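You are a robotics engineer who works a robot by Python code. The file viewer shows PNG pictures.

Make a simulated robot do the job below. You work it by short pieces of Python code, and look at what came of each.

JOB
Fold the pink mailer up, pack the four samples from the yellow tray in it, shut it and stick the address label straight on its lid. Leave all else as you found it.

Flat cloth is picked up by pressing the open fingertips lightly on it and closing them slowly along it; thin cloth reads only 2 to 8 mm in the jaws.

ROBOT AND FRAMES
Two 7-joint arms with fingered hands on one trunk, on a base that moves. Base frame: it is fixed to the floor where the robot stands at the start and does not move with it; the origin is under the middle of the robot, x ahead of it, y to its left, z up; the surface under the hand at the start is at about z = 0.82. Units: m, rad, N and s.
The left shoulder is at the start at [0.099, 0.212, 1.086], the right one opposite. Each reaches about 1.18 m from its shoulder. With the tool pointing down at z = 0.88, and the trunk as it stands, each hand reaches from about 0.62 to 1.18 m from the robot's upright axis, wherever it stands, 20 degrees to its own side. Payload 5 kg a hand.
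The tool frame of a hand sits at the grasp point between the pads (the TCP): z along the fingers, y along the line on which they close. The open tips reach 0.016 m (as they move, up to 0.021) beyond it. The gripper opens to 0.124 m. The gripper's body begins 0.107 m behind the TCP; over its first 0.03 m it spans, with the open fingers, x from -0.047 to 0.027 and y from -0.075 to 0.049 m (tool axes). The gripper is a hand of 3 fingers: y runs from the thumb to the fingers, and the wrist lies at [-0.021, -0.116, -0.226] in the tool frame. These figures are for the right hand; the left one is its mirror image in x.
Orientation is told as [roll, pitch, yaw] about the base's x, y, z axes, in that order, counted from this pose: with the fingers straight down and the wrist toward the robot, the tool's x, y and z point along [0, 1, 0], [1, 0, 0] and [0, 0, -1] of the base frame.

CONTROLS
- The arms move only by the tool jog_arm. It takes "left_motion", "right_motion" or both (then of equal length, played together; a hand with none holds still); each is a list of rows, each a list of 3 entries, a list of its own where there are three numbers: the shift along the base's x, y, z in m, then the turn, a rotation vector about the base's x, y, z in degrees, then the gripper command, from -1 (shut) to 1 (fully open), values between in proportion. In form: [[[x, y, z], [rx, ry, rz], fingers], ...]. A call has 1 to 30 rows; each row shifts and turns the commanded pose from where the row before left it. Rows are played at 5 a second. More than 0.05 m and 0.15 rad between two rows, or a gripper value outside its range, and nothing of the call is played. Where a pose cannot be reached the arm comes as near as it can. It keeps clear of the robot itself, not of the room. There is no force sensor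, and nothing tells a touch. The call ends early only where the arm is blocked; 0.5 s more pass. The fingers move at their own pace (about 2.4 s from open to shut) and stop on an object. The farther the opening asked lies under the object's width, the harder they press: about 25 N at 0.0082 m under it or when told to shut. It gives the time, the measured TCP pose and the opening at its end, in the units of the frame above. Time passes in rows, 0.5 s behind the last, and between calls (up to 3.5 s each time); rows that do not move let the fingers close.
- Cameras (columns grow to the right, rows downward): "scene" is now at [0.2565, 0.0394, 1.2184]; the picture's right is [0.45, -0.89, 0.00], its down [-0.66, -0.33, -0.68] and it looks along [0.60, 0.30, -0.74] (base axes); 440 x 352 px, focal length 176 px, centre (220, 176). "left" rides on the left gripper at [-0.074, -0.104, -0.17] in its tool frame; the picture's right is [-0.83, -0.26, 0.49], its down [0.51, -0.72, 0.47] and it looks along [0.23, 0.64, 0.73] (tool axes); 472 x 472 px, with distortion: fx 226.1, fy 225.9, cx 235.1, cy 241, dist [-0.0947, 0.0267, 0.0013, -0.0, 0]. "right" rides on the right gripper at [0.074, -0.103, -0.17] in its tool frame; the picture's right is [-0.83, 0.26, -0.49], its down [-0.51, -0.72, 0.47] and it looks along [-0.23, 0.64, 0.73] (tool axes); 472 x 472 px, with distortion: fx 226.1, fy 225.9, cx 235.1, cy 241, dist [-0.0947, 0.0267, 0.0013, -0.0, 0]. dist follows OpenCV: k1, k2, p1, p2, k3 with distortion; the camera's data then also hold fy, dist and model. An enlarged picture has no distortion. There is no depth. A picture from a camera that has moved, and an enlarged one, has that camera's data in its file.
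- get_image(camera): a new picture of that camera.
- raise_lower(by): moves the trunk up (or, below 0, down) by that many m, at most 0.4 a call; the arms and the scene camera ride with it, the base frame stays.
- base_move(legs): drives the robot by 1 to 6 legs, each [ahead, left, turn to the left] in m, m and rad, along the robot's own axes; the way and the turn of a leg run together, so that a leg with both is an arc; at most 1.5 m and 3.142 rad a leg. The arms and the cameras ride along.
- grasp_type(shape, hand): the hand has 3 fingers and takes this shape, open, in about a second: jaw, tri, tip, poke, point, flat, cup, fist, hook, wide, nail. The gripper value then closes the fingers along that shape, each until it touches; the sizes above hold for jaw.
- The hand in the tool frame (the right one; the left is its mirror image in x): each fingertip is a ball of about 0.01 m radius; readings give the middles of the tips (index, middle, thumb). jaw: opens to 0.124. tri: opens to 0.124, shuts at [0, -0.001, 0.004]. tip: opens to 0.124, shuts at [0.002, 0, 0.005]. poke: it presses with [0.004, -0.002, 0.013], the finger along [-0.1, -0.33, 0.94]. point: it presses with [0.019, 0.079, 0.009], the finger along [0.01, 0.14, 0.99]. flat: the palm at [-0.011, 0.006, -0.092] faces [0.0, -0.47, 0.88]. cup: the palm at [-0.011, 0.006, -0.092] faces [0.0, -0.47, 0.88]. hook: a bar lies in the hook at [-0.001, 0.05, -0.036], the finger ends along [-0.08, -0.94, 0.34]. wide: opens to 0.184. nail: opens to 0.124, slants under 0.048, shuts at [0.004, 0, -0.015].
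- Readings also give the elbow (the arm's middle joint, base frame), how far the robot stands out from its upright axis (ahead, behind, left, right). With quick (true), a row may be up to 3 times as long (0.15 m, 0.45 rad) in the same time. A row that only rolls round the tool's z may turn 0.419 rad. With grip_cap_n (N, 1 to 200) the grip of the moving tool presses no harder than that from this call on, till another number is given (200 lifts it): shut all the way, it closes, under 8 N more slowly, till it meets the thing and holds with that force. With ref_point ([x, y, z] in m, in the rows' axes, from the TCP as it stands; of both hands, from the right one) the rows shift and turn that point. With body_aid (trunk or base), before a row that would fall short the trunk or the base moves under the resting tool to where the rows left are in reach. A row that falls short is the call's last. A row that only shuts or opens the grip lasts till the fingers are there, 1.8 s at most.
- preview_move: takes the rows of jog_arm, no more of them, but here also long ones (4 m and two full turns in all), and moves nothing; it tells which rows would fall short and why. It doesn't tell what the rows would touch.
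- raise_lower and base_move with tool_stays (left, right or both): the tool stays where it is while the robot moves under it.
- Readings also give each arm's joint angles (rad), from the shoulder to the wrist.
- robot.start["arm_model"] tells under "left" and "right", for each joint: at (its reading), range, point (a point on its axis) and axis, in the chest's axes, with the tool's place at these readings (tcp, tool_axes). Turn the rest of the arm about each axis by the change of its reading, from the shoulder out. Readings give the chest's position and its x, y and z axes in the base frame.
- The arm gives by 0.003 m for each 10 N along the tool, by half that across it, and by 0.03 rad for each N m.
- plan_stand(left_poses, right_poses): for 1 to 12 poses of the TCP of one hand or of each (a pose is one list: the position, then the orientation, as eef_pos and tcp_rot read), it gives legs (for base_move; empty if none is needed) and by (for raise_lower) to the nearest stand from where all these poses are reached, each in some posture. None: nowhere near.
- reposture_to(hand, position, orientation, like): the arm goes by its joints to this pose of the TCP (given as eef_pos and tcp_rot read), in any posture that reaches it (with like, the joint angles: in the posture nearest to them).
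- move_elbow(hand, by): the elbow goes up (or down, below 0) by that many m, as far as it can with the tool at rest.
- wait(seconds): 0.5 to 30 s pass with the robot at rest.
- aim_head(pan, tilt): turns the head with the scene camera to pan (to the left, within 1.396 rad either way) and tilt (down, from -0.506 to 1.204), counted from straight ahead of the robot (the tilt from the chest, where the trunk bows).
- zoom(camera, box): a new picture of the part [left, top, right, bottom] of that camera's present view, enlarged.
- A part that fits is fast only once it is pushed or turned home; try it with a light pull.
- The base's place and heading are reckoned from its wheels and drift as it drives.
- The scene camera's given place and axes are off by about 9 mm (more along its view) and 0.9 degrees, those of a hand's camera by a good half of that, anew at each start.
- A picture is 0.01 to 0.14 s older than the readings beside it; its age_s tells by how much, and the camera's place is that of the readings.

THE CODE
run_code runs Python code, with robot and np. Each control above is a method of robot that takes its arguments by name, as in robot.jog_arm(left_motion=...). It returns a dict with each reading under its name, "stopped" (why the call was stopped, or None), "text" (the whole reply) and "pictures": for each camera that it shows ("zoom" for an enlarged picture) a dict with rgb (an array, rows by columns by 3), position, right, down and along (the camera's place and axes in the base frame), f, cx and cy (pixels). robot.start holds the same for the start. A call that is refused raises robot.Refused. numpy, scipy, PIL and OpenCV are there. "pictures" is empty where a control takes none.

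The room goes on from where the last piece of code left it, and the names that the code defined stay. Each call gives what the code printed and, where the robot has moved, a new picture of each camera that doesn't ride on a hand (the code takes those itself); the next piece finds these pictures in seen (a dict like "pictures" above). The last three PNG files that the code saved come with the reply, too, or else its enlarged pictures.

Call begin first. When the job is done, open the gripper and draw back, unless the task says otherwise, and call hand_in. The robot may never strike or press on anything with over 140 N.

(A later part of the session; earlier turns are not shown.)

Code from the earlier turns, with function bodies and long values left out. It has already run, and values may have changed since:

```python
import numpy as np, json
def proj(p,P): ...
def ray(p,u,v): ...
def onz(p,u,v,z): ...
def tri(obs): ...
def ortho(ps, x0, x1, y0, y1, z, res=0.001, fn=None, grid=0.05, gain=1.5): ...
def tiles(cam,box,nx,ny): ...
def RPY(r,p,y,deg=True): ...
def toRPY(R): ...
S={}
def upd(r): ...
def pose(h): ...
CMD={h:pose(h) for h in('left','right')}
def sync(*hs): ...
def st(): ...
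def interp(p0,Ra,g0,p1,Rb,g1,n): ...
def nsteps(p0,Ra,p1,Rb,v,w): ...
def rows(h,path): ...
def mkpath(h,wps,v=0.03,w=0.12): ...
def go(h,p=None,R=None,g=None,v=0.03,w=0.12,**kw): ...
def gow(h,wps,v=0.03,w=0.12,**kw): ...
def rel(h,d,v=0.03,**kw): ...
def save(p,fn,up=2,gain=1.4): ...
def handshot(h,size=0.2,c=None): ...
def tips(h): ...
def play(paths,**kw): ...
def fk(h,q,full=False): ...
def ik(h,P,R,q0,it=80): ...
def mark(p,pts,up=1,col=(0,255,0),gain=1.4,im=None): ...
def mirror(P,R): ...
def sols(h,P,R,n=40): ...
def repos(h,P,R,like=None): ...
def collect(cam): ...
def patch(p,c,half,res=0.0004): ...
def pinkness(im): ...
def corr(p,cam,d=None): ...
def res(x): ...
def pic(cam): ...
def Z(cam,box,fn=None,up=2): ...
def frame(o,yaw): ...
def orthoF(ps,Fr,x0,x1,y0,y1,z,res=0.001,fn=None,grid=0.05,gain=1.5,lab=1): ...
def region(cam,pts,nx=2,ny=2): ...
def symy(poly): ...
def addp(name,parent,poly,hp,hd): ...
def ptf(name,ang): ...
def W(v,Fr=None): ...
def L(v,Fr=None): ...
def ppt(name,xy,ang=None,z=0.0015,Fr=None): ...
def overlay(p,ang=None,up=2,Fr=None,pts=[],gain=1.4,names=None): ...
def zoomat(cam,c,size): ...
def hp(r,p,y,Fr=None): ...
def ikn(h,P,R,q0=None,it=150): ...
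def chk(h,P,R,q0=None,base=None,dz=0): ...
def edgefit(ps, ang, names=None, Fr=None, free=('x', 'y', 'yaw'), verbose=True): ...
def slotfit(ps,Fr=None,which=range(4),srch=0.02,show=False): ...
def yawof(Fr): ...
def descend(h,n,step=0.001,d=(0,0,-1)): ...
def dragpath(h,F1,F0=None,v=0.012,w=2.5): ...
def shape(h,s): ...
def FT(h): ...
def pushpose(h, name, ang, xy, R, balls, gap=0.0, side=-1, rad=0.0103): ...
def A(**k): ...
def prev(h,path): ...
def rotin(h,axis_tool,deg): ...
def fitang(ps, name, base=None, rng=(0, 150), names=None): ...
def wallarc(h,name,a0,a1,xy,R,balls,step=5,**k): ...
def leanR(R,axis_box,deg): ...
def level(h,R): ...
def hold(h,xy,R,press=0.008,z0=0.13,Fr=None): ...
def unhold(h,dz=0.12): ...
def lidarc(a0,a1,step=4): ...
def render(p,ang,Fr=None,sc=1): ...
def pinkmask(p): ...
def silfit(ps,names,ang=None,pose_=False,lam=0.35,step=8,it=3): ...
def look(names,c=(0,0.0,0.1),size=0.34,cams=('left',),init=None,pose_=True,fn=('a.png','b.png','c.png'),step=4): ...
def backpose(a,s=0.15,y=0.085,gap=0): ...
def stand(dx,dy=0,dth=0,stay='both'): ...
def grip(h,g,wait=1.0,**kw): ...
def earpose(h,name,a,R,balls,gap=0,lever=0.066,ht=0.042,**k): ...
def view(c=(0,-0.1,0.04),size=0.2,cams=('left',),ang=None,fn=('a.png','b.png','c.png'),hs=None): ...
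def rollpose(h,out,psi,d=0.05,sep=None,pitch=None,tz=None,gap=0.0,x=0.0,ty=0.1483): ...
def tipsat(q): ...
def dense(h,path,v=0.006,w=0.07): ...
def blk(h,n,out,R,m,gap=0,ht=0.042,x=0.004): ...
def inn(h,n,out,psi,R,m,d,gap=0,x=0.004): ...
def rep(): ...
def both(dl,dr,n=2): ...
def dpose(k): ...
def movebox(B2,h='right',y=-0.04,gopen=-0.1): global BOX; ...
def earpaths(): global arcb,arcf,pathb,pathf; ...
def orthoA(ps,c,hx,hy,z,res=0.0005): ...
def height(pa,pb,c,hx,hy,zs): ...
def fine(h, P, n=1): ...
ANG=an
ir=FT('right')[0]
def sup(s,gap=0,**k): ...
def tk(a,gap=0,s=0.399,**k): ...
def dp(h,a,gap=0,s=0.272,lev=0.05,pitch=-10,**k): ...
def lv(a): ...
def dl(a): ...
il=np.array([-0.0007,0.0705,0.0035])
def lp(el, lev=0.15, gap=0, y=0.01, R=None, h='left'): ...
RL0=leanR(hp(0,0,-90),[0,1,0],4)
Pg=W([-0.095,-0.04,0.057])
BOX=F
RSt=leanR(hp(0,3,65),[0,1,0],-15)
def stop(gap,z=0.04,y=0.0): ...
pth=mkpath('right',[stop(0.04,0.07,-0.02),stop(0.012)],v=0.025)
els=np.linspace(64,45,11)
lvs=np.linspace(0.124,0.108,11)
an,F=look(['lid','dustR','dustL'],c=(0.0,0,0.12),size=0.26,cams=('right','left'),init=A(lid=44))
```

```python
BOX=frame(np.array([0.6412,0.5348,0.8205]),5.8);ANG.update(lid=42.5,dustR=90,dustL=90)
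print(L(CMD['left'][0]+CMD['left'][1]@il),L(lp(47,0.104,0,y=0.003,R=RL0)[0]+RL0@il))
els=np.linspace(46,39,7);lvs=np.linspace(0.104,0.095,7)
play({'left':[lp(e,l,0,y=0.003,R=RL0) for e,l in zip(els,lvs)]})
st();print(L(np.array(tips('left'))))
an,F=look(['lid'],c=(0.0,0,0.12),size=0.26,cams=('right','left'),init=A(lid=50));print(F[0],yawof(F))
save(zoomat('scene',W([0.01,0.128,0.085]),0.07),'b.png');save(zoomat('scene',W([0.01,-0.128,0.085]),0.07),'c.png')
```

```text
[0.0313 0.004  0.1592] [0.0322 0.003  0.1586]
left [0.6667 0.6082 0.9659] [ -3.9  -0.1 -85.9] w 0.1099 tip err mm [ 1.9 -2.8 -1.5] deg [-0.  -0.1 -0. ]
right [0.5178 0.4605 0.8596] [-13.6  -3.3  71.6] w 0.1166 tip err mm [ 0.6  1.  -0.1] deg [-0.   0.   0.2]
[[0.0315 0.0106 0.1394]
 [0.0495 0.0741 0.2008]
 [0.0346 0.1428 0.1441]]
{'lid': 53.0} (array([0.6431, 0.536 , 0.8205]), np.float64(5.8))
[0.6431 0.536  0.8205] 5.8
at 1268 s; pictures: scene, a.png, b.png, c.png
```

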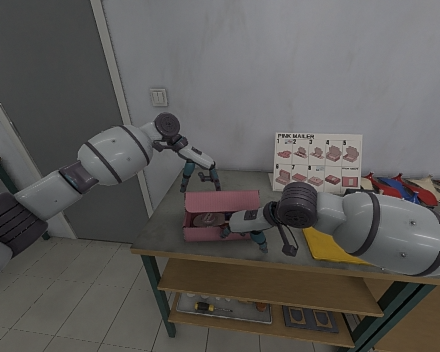

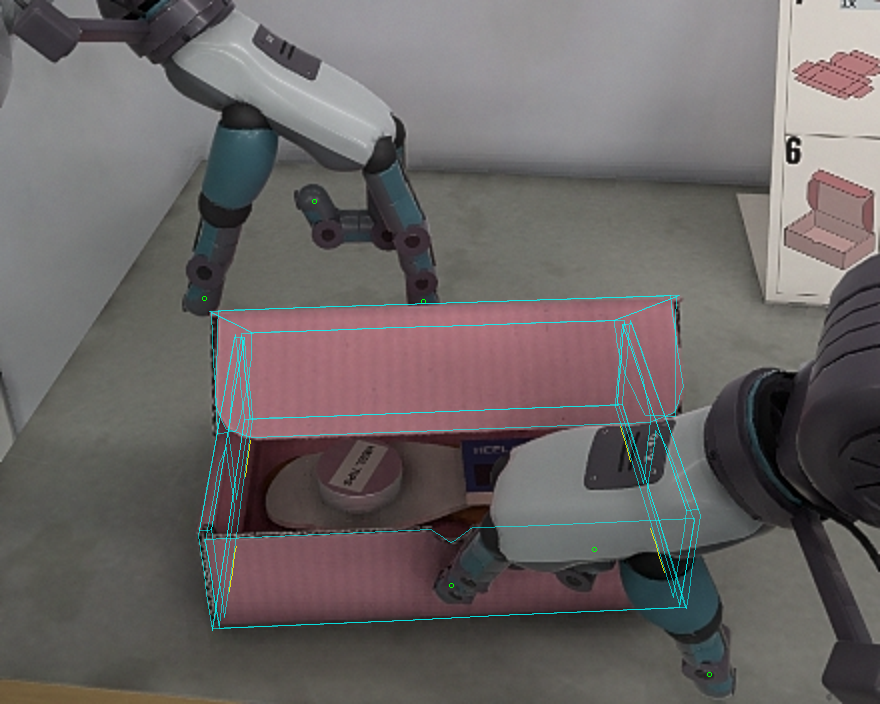

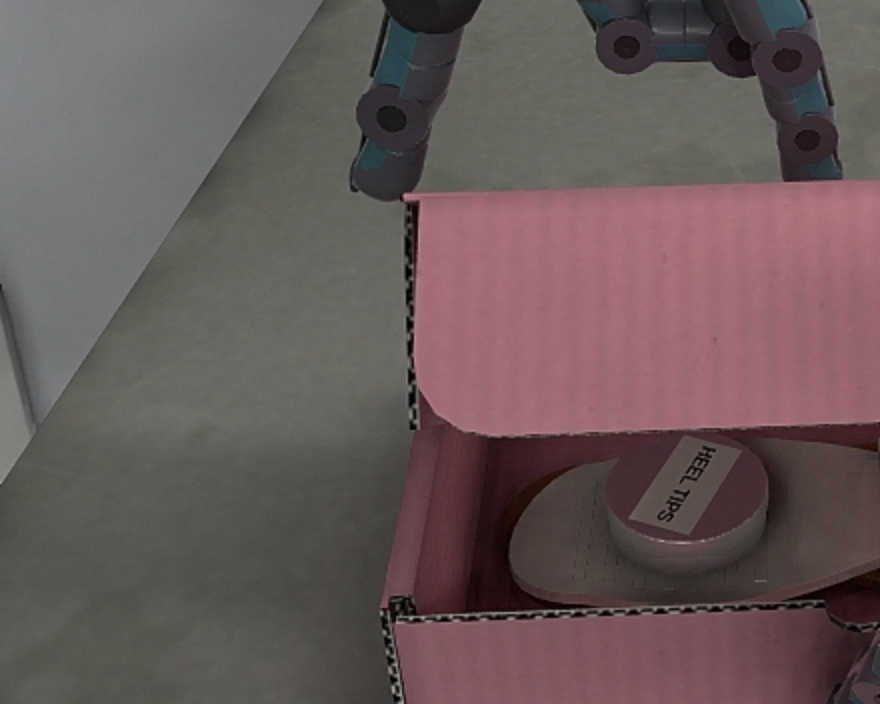

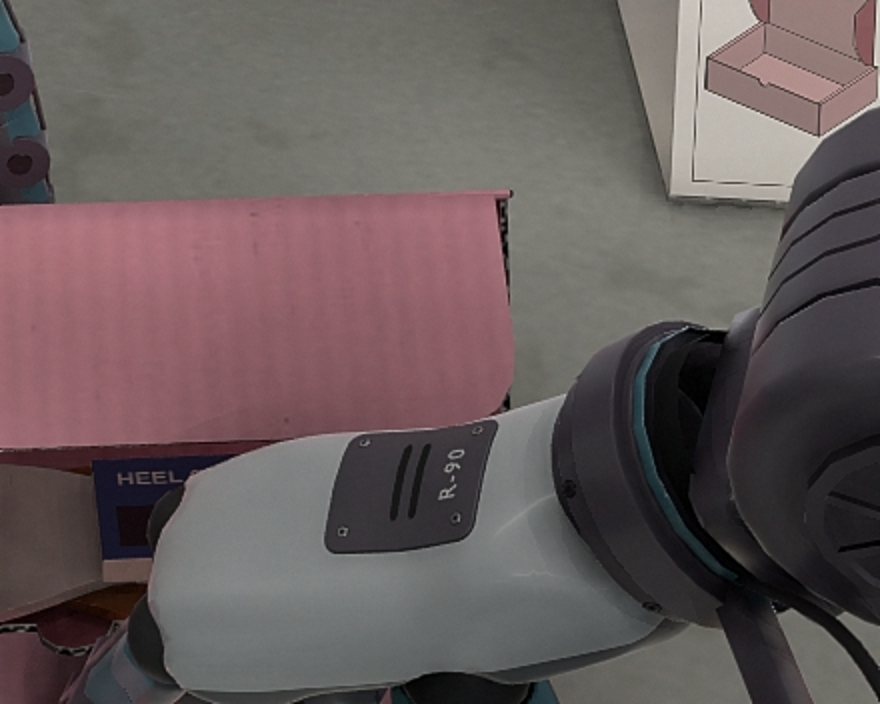

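```python
BOX=F;ANG.update(lid=53)
RG=leanR(hp(0,3,85),[0,1,0],-6)
def tg(el,t,gap=0,s=0.392,y=0.0): return (pushpose('right','tuck',A(lid=180-ANG['back']-el,tuck=t),(s,y),RG,ir,gap=gap),RG,1)
q=tg(29,76,0.03)
pth=mkpath('right',[stop(0.04),(q[0]+BOX[1]@np.array([-0.025,0,-0.03]),RG,1),q],v=0.02)
print(prev('right',pth+[tg(29,76),tg(22,100),tg(16,97)]),L(q[0]+RG@ir))
play({'right':pth})
els=np.linspace(39,28,14);lvs=np.linspace(0.095,0.058,14)
play({'left':[lp(e,l,0,y=0.0,R=RL0) for e,l in zip(els,lvs)]})
st();print(L(np.array(tips('left'))))
an,F=look(['lid','tuck'],c=(-0.02,0,0.1),size=0.24,cams=('right','left'),init=A(lid=62));print(F[0],yawof(F))
```

```text
every row is in reach [-0.1255  0.      0.1559]
left [0.6894 0.6087 0.9369] [ -3.8  -0.3 -85.9] w 0.1094 tip err mm [ 1.8 -2.6  0.9] deg [-0.3 -0.2 -0.1]
right [0.5174 0.4535 0.9829] [-6.   2.4 90.4] w 0.1164 tip err mm [-1.6 -0.6  0.2] deg [ 0.1  0.  -0.1]
[[0.0498 0.0072 0.1124]
 [0.0701 0.0715 0.1718]
 [0.0553 0.14   0.1149]]
{'lid': 63.5, 'tuck': 73.2} (array([0.6441, 0.5356, 0.8205]), np.float64(5.6))
[0.6441 0.5356 0.8205] 5.6
at 1277 s; pictures: scene, a.png, b.png, c.png
```

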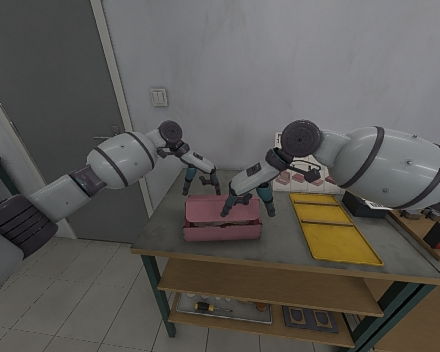

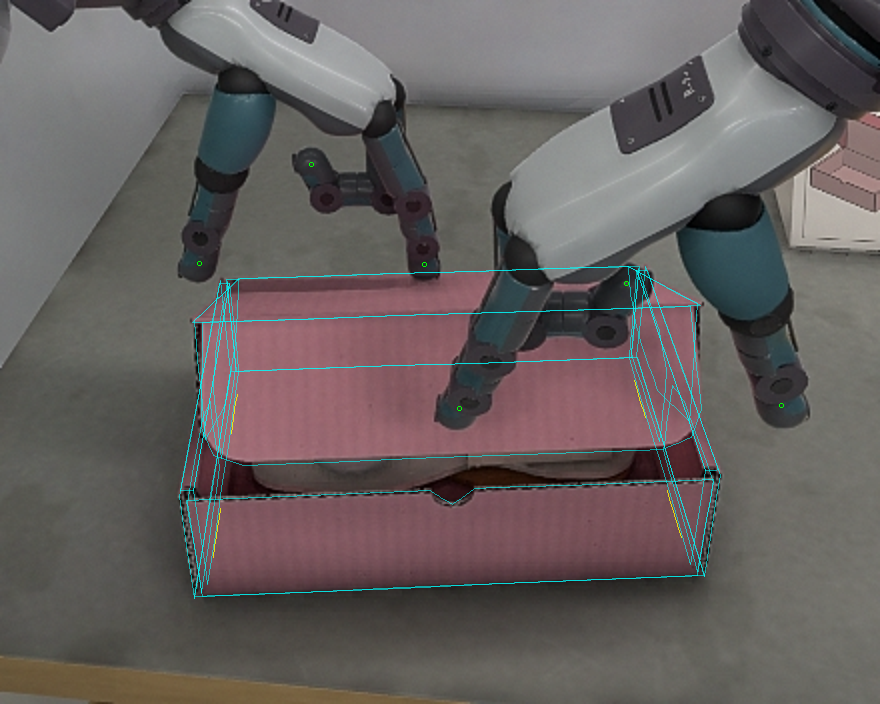

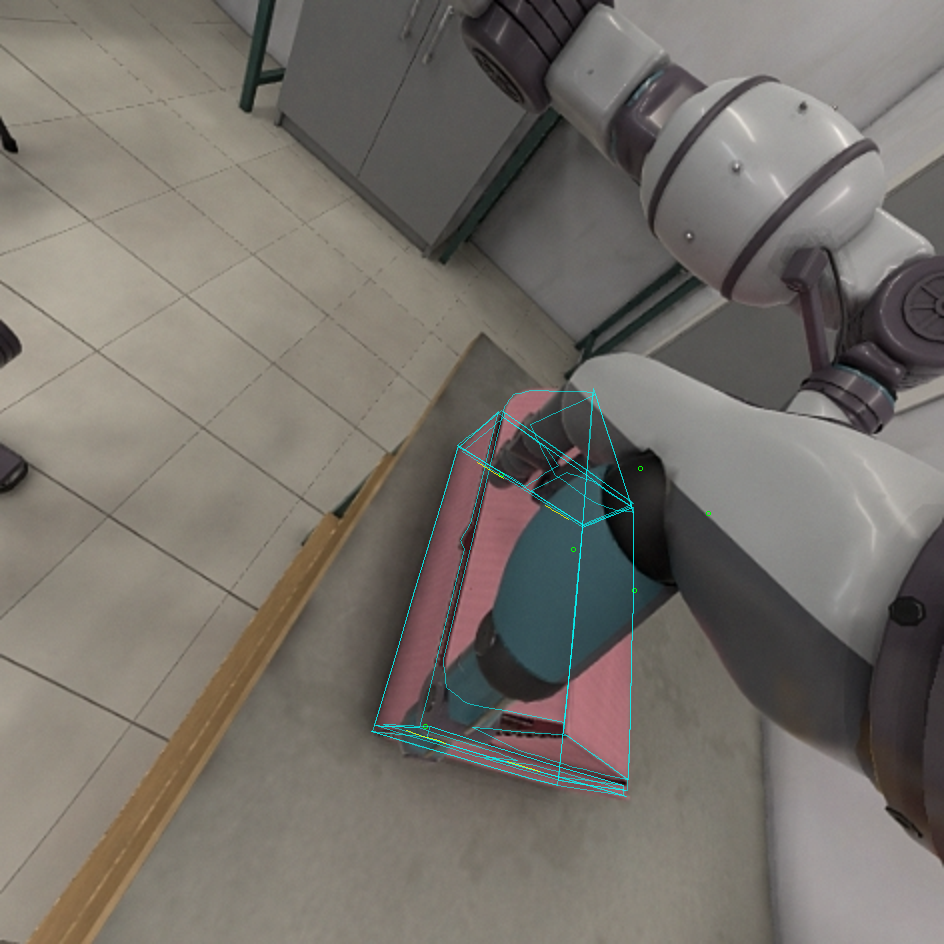

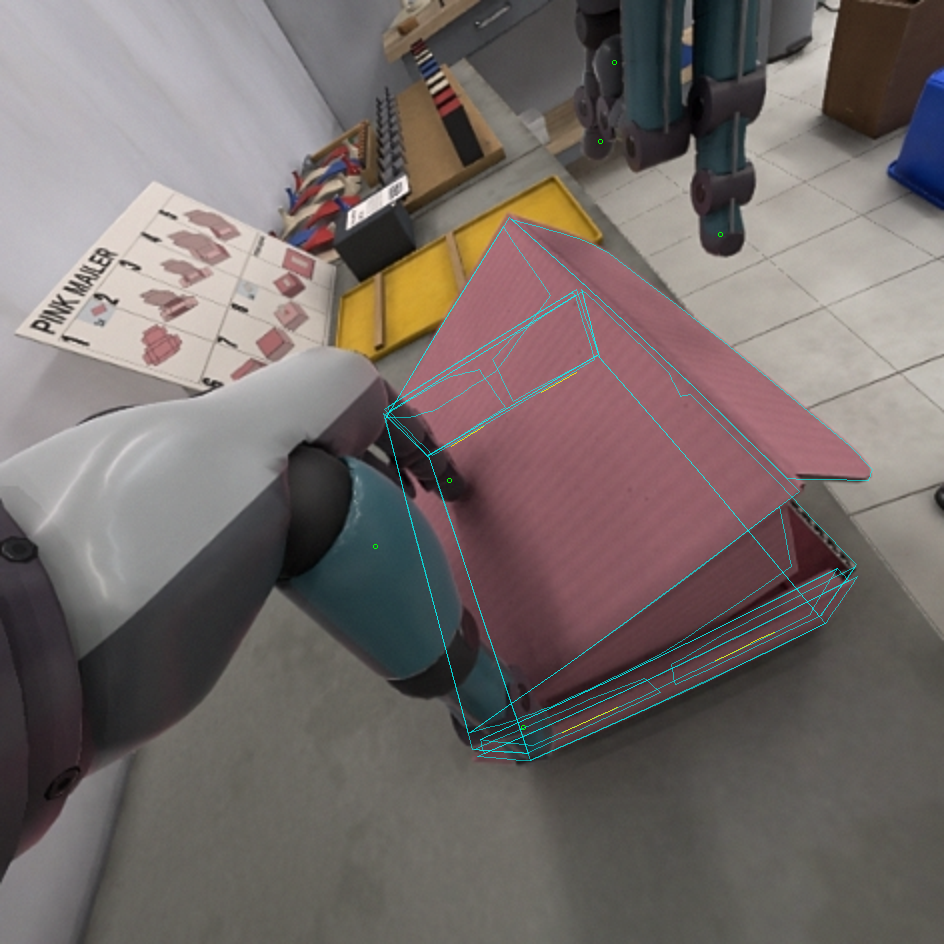

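```python
BOX=F;ANG.update(lid=63.5,tuck=73.5)
RG=leanR(hp(0,3,75),[0,1,0],-20)
print(prev('right',[tg(28.5,73.5,0.02),tg(28,76),tg(22,100),tg(16,97)]))
go('right',*tg(28.5,73.5,0.02),v=0.015,w=0.06)
go('right',*tg(28.5,73.5,0.002),v=0.005)
ts=np.linspace(73.5,100,12);els=np.linspace(28.5,26,12)
play({'right':[tg(e,t) for e,t in zip(els,ts)],'left':[lp(e-1,0.057,0,y=0.0,R=RL0) for e in els]})
st();print(L(np.array(tips('left'))),L(np.array(tips('right'))))
an,F=look(['lid','tuck'],c=(-0.02,0,0.1),size=0.24,cams=('right','left'),init=A(lid=66,tuck=96));print(F[0],yawof(F))
```

```text
every row is in reach
left [0.6884 0.6098 0.9319] [ -3.8   0.3 -86.1] w 0.1119 tip err mm [ 0.8 -0.9 -1.3] deg [ 0.3 -0.1 -0.2]
right [0.5398 0.4581 0.9319] [-19.4  -2.3  80.5] w 0.1168 tip err mm [-1.1 -0.2 -0.6] deg [ 0.  -0.1  0. ]
[[ 0.0493 -0.0013  0.1074]
 [ 0.0679  0.0729  0.1668]
 [ 0.0531  0.1419  0.1106]] [[-0.0914  0.0001  0.1103]
 [-0.1194 -0.0713  0.1698]
 [-0.1303 -0.1362  0.1068]]
{'lid': 68.5, 'tuck': 86.5} (array([0.6502, 0.5357, 0.8205]), np.float64(5.6))
[0.6502 0.5357 0.8205] 5.6
at 1287 s; pictures: scene, a.png, b.png, c.png
```

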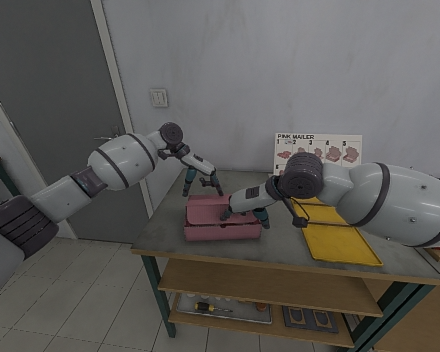

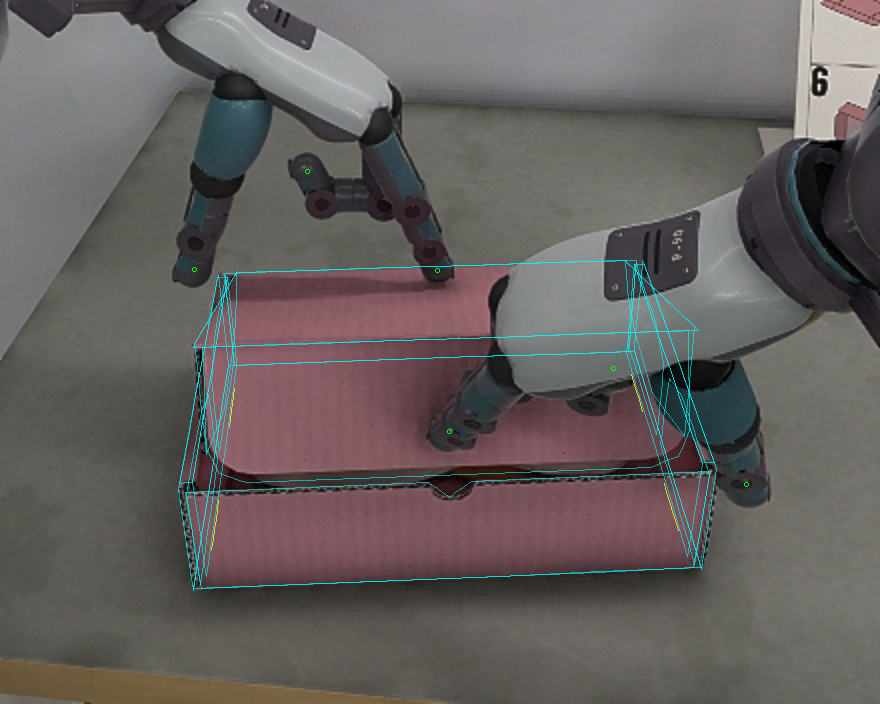

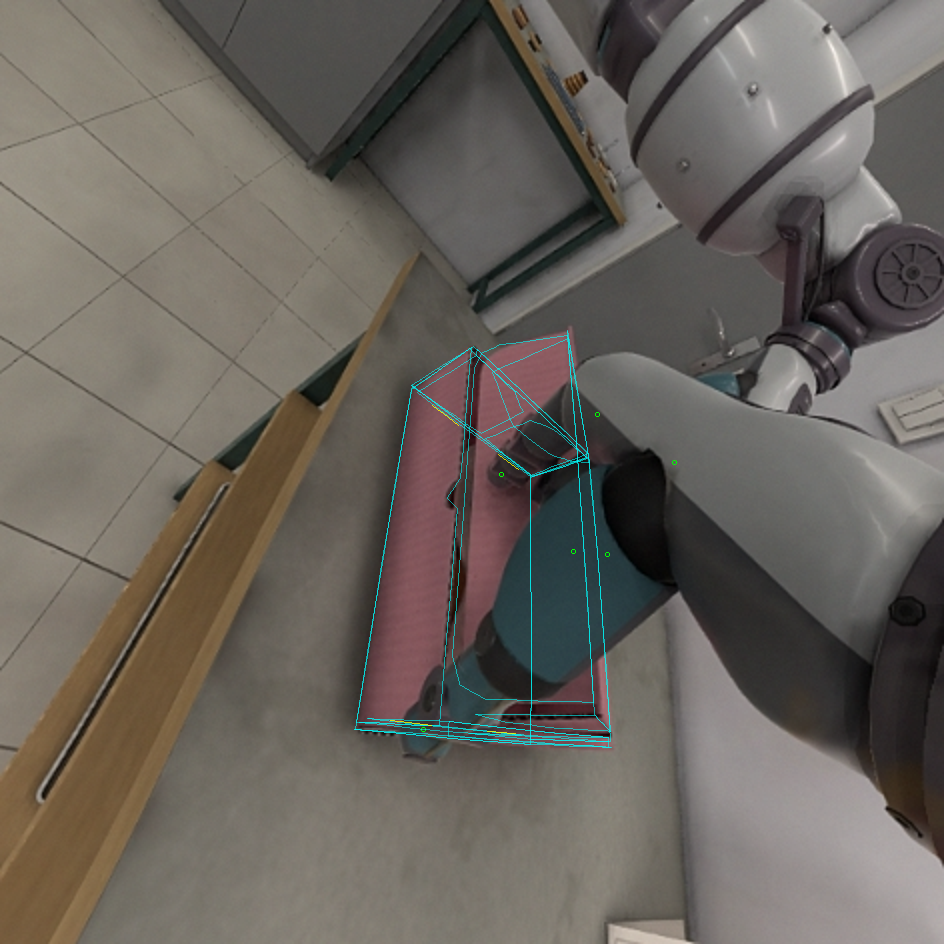

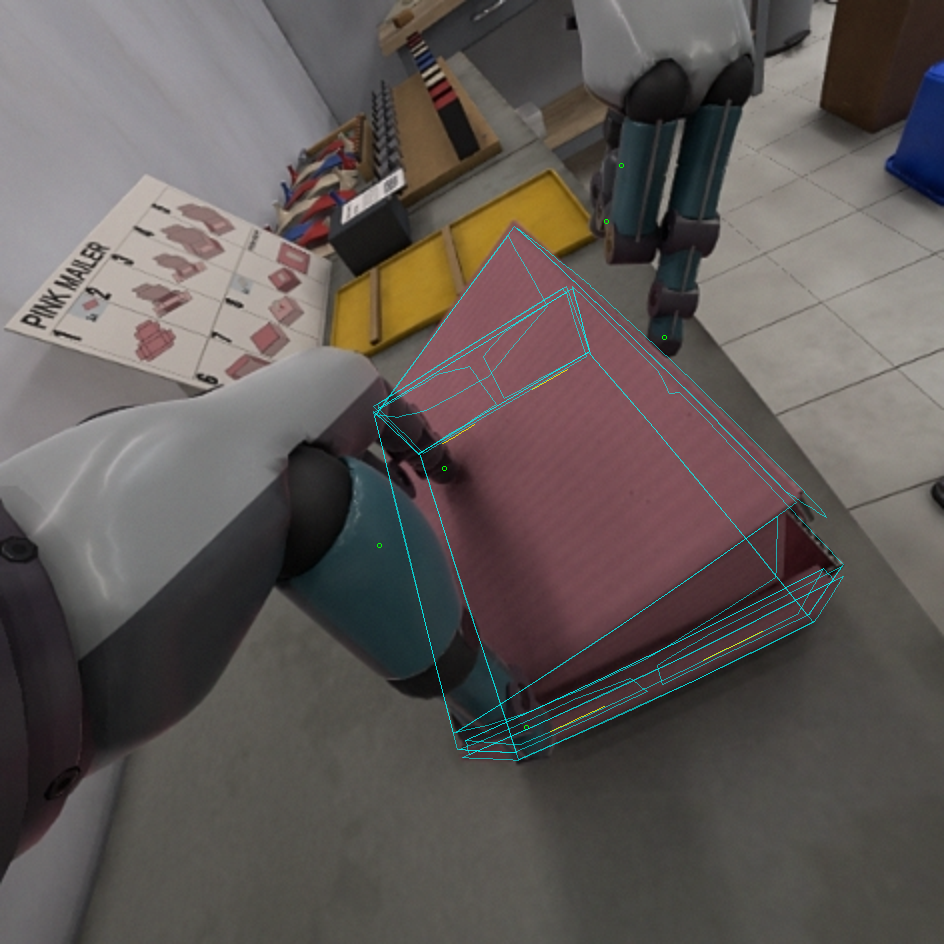

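```python
B0=BOX;BOX=F
an=A(lid=67.3,tuck=91)
v1=zoomat('scene',W([-0.09,0.09,0.1]),0.07);v2=zoomat('left',W([-0.085,0.115,0.1]),0.06);v3=zoomat('right',W([-0.09,0.03,0.09]),0.08)
for v,f in zip((v1,v2,v3),('a.png','b.png','c.png')): overlay(v,an).save(f)
print(L(ppt('tuck',(0.413,0),an)),L(ppt('front',(-0.165,0.05),an)),L(np.array(tips('right'))[0]), L(pushpose('right','tuck',an,(0.392,0),RG,ir)+RG@ir))
```

```text
[-0.0963  0.      0.0874] [-0.0958  0.05    0.0744] [-0.0974  0.0006  0.1103] [-0.0987 -0.      0.1114]
at 1289 s; pictures: a.png, b.png, c.png
```

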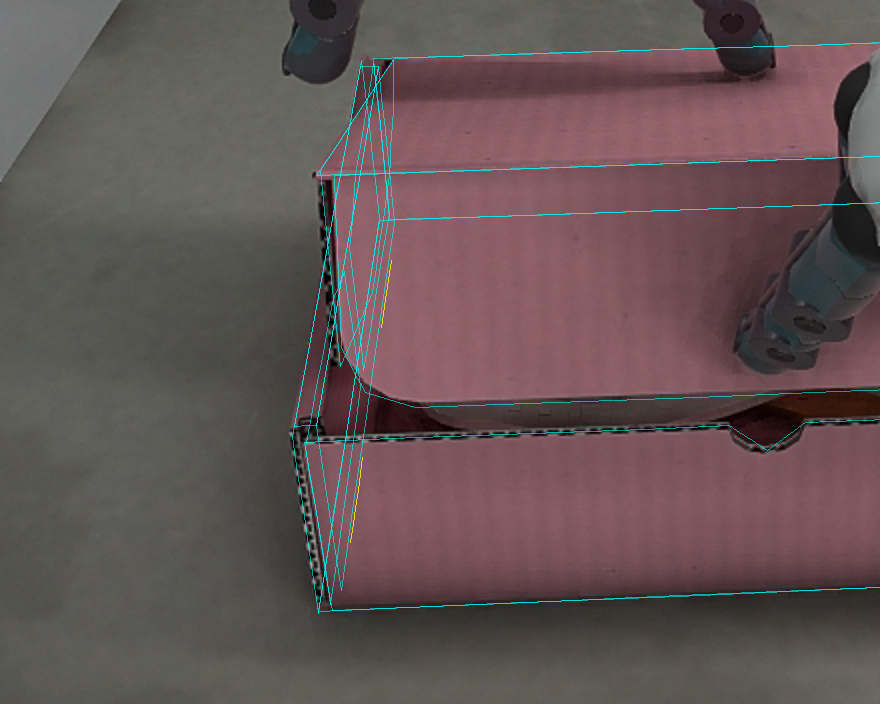

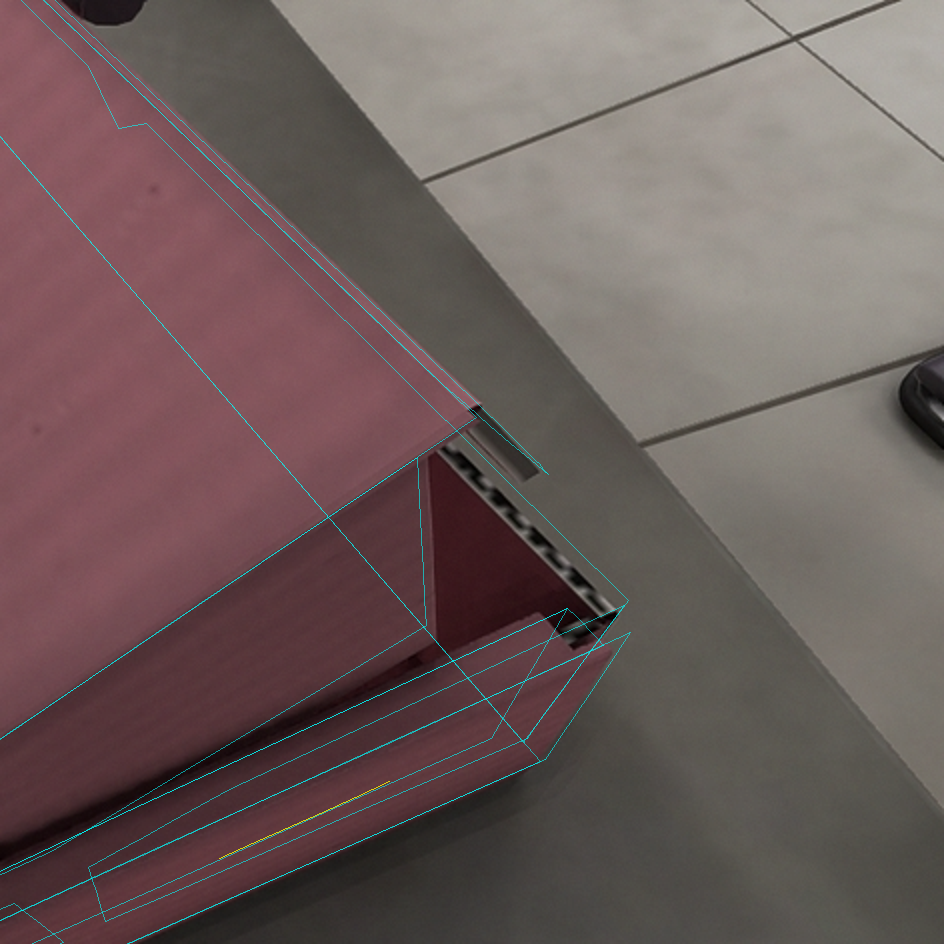

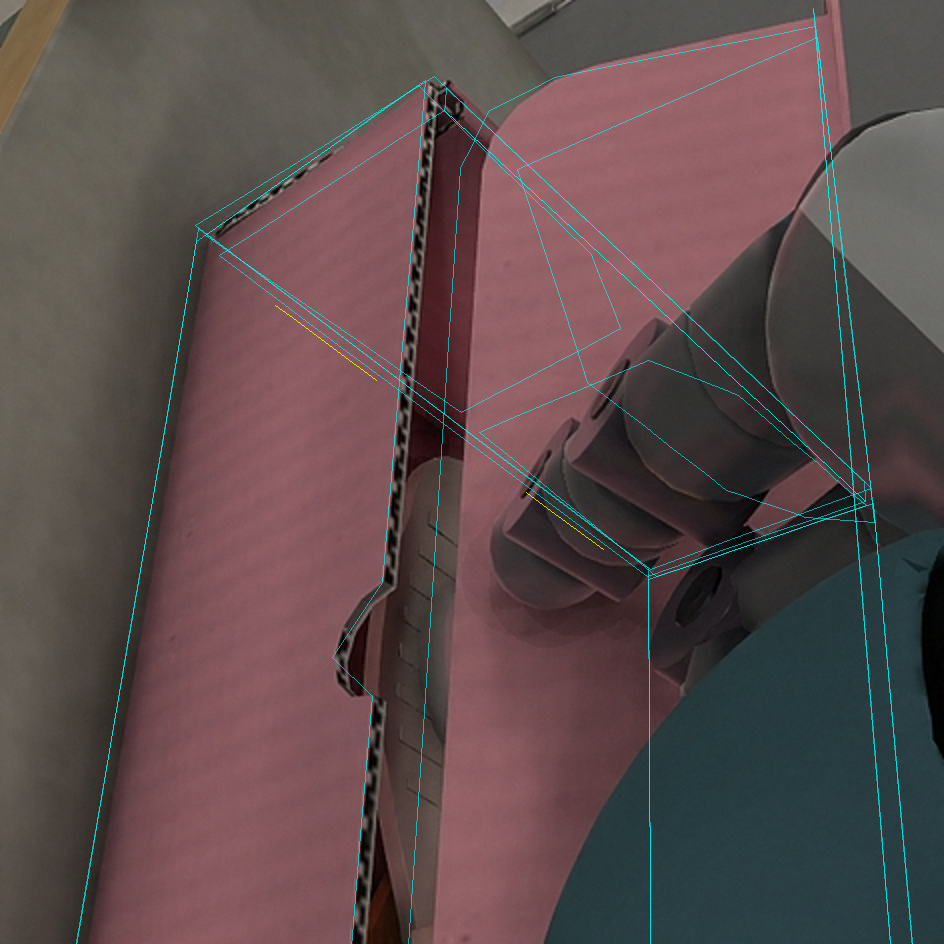

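```python
both([-0.001,0,-0.0045],[0.003,0,-0.0085],n=8)
def tuckview(an=None,fit=True):
    global BOX
    v1=zoomat('scene',W([-0.09,0.05,0.08]),0.10);v2=zoomat('left',W([-0.085,0.115,0.085]),0.06);v3=zoomat('right',W([-0.09,0.03,0.08]),0.08)
    for v,f in zip((v1,v2,v3),('a.png','b.png','c.png')): (overlay(v,an).save(f) if an else save(v,f))
    print(L(np.array(tips('left'))[0]),L(np.array(tips('right'))[0]),S['left_gripper_width'] if 'left_gripper_width' in S else '')
tuckview()
st()
```

```text
[0.0445 0.0101 0.1044] [-0.1    -0.0109  0.1026] 
left [0.6898 0.6109 0.93  ] [ -3.8  -0.2 -86. ] w 0.1082 tip err mm [3.2 0.3 1.3] deg [-0.2 -0.2 -0.1]
right [0.541  0.4573 0.9259] [-19.5  -2.6  80.8] w 0.111 tip err mm [-2.9 -1.2  1.9] deg [ 0.4 -0.2  0.3]
at 1295 s; pictures: scene, a.png, b.png, c.png
```

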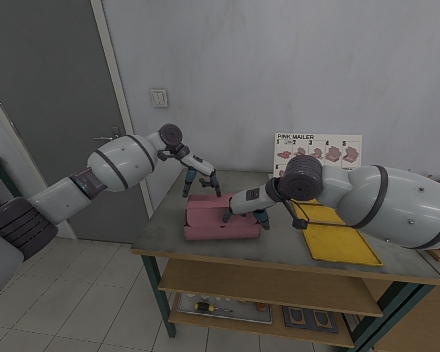

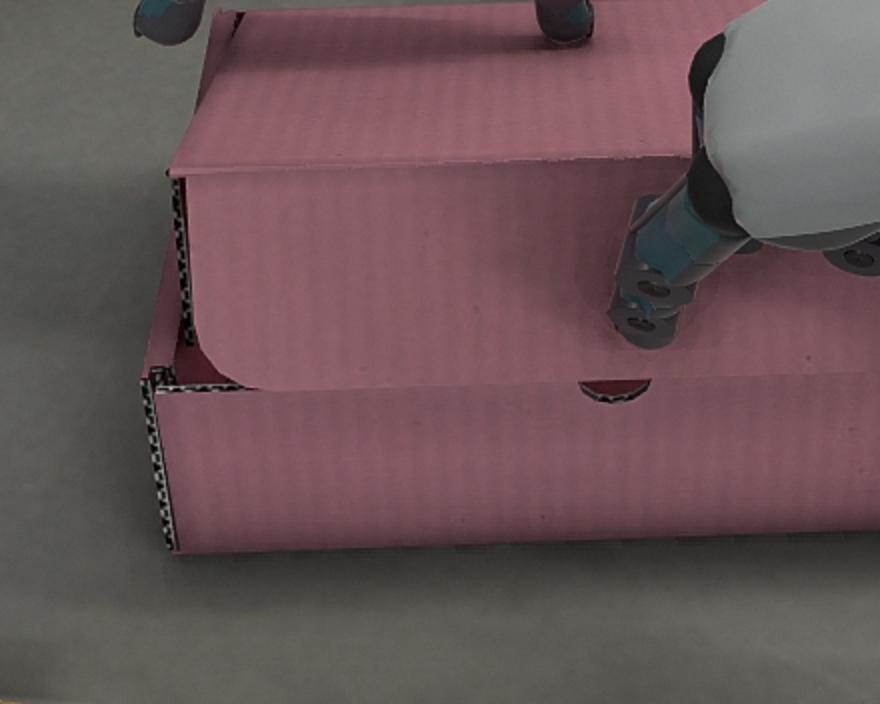

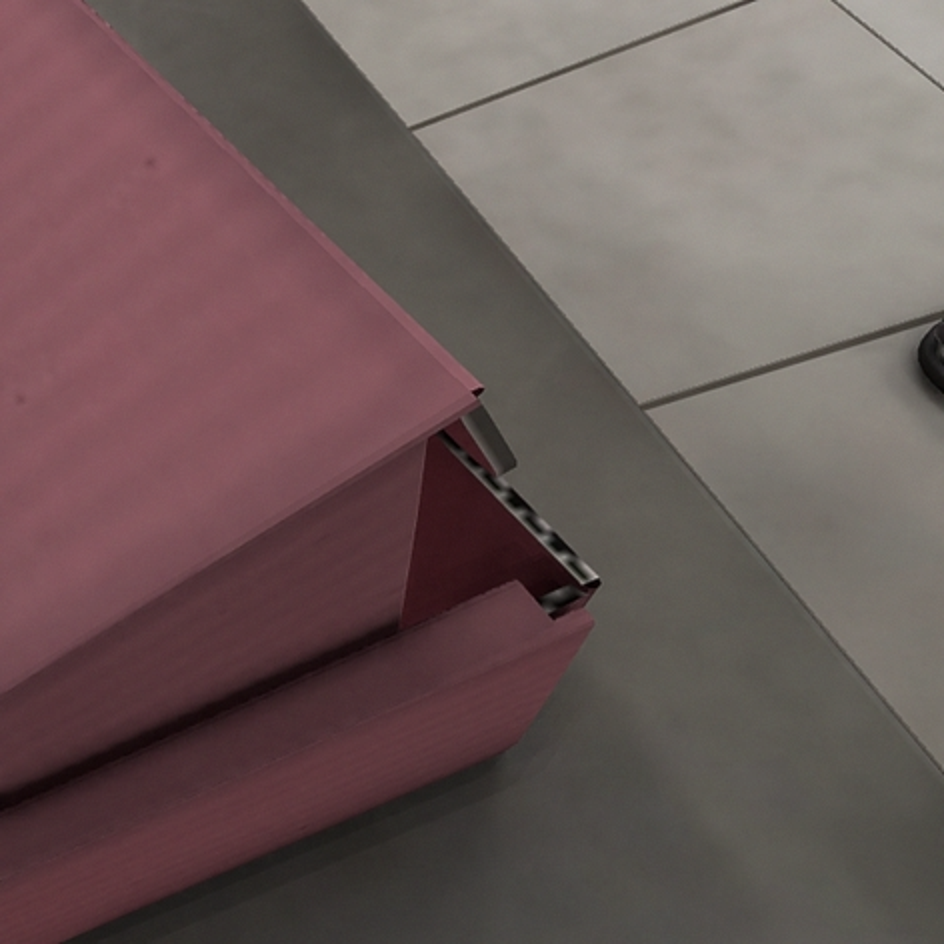

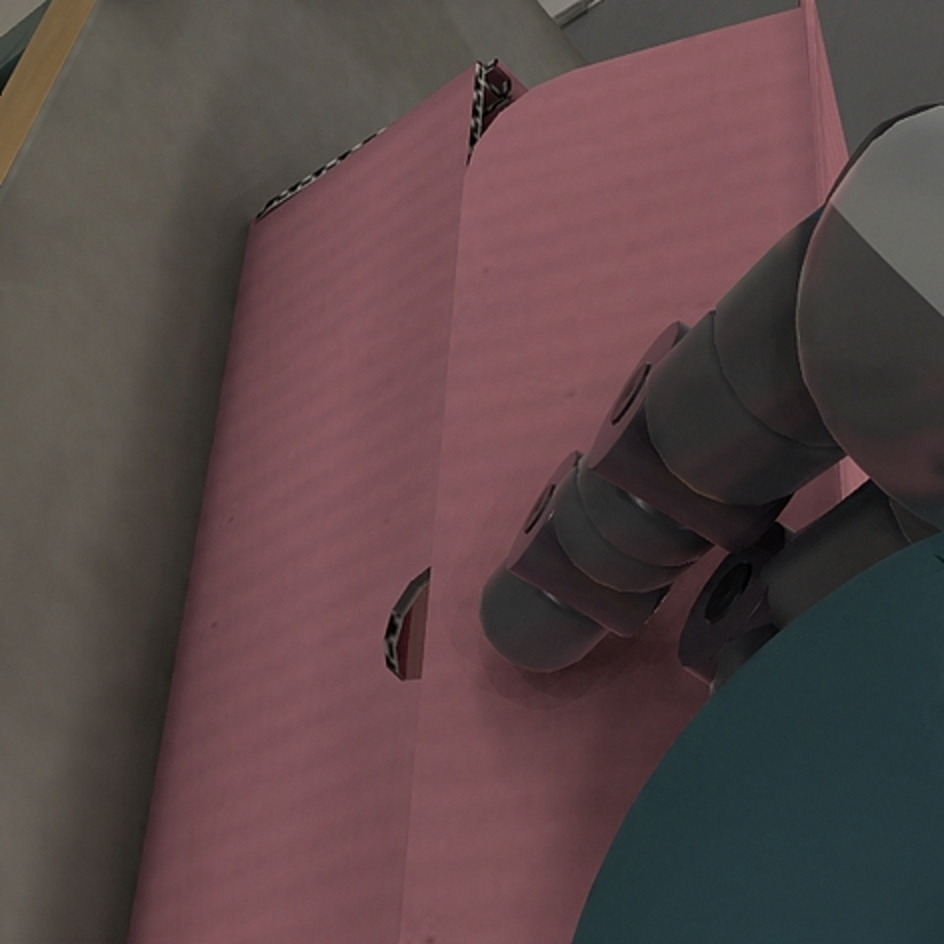

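```python
both([-0.001,0,-0.002],[0,0,0],n=3)
both([0,0,0],[0.0055,0,0.0005],n=6)
tuckview();st()
```

```text
[0.0428 0.0085 0.1025] [-0.0928 -0.0072  0.1019] 
left [0.6884 0.6102 0.9281] [ -3.8  -0.5 -85.7] w 0.1098 tip err mm [ 2.7 -0.3  1.4] deg [-0.4 -0.2  0.2]
right [0.5475 0.4587 0.9249] [-19.2  -2.1  80.8] w 0.1098 tip err mm [-1.9 -0.4  0.4] deg [-0.2  0.1  0.4]
at 1301 s; pictures: scene, a.png, b.png, c.png
```

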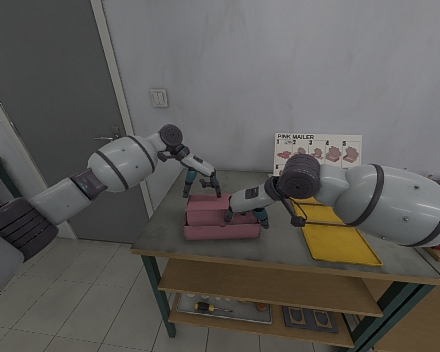

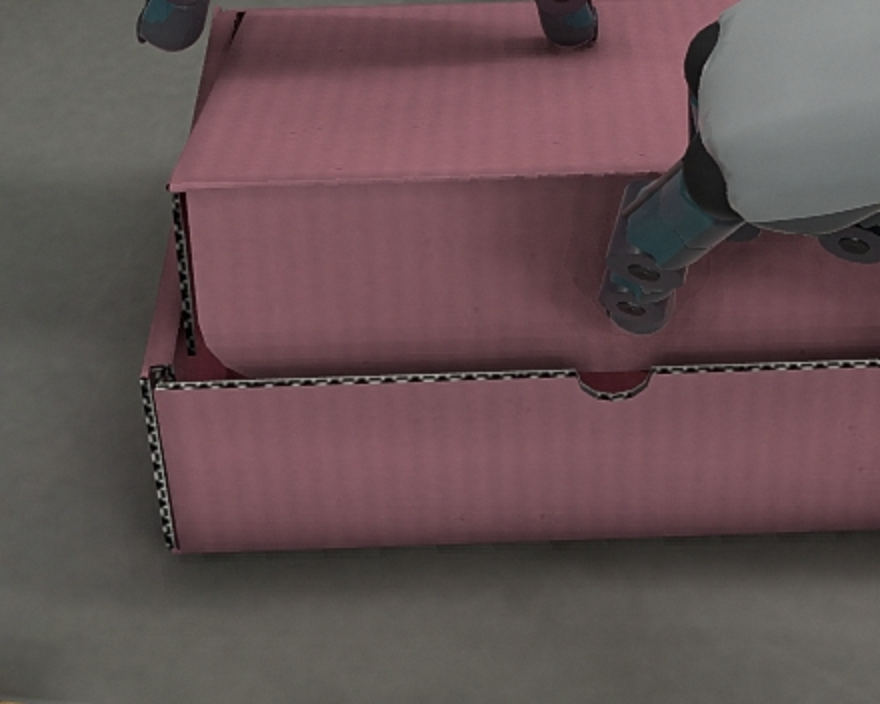

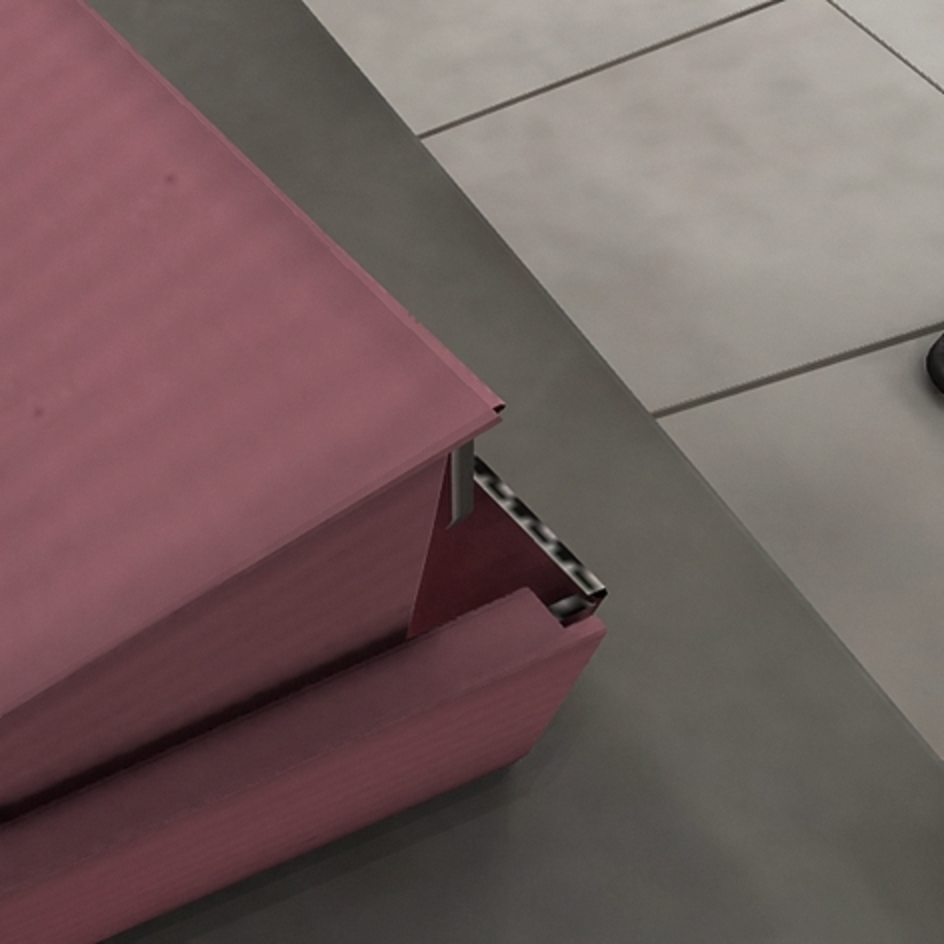

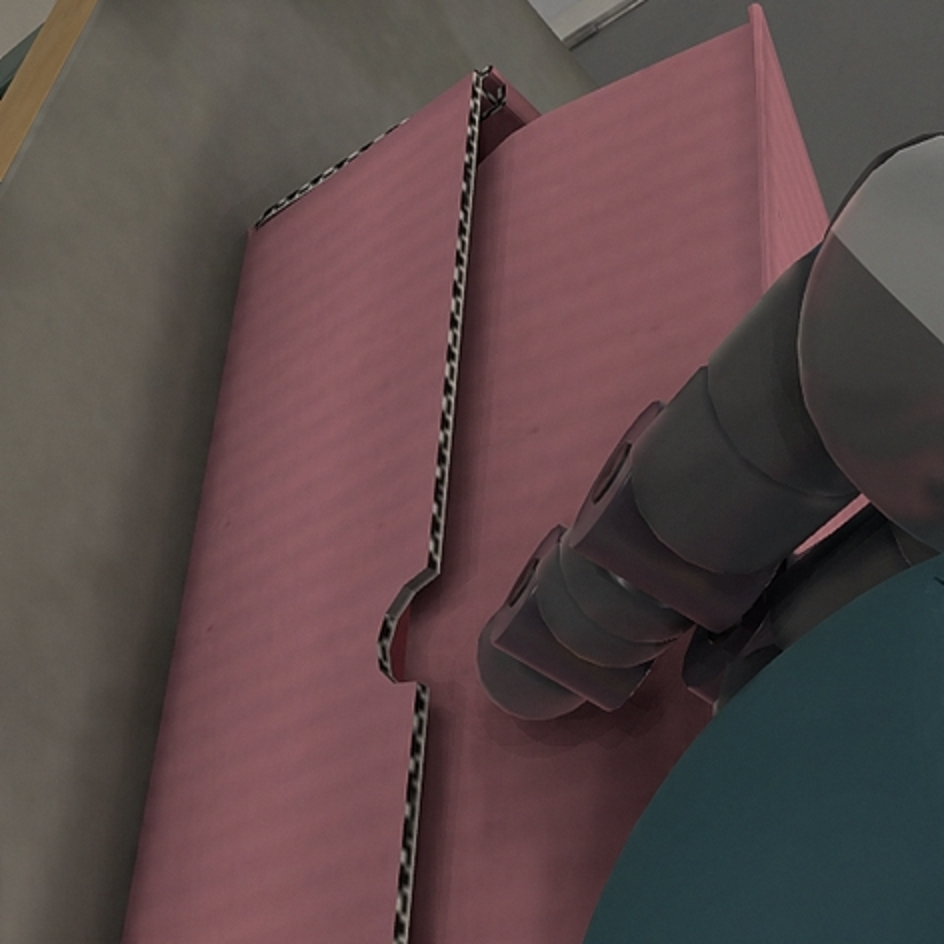

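```python
both([-0.001,0,-0.0025],[-0.001,0,-0.006],n=4)
both([-0.001,0,-0.0025],[-0.005,0,-0.005],n=4)
both([0,0,0],[-0.02,0,0.002],n=5)
tuckview();st()
```

```text
[0.0413 0.0083 0.0971] [-0.1138  0.002   0.0949] 
left [0.6867 0.6096 0.9224] [ -3.9  -0.2 -85.8] w 0.1107 tip err mm [ 3.  -0.7  0.7] deg [-0.2 -0.1  0. ]
right [0.5237 0.4563 0.9149] [-19.3  -2.1  80.3] w 0.1186 tip err mm [ 0.2 -0.2 -0.6] deg [-0.2  0.1 -0.1]
at 1308 s; pictures: scene, a.png, b.png, c.png
```

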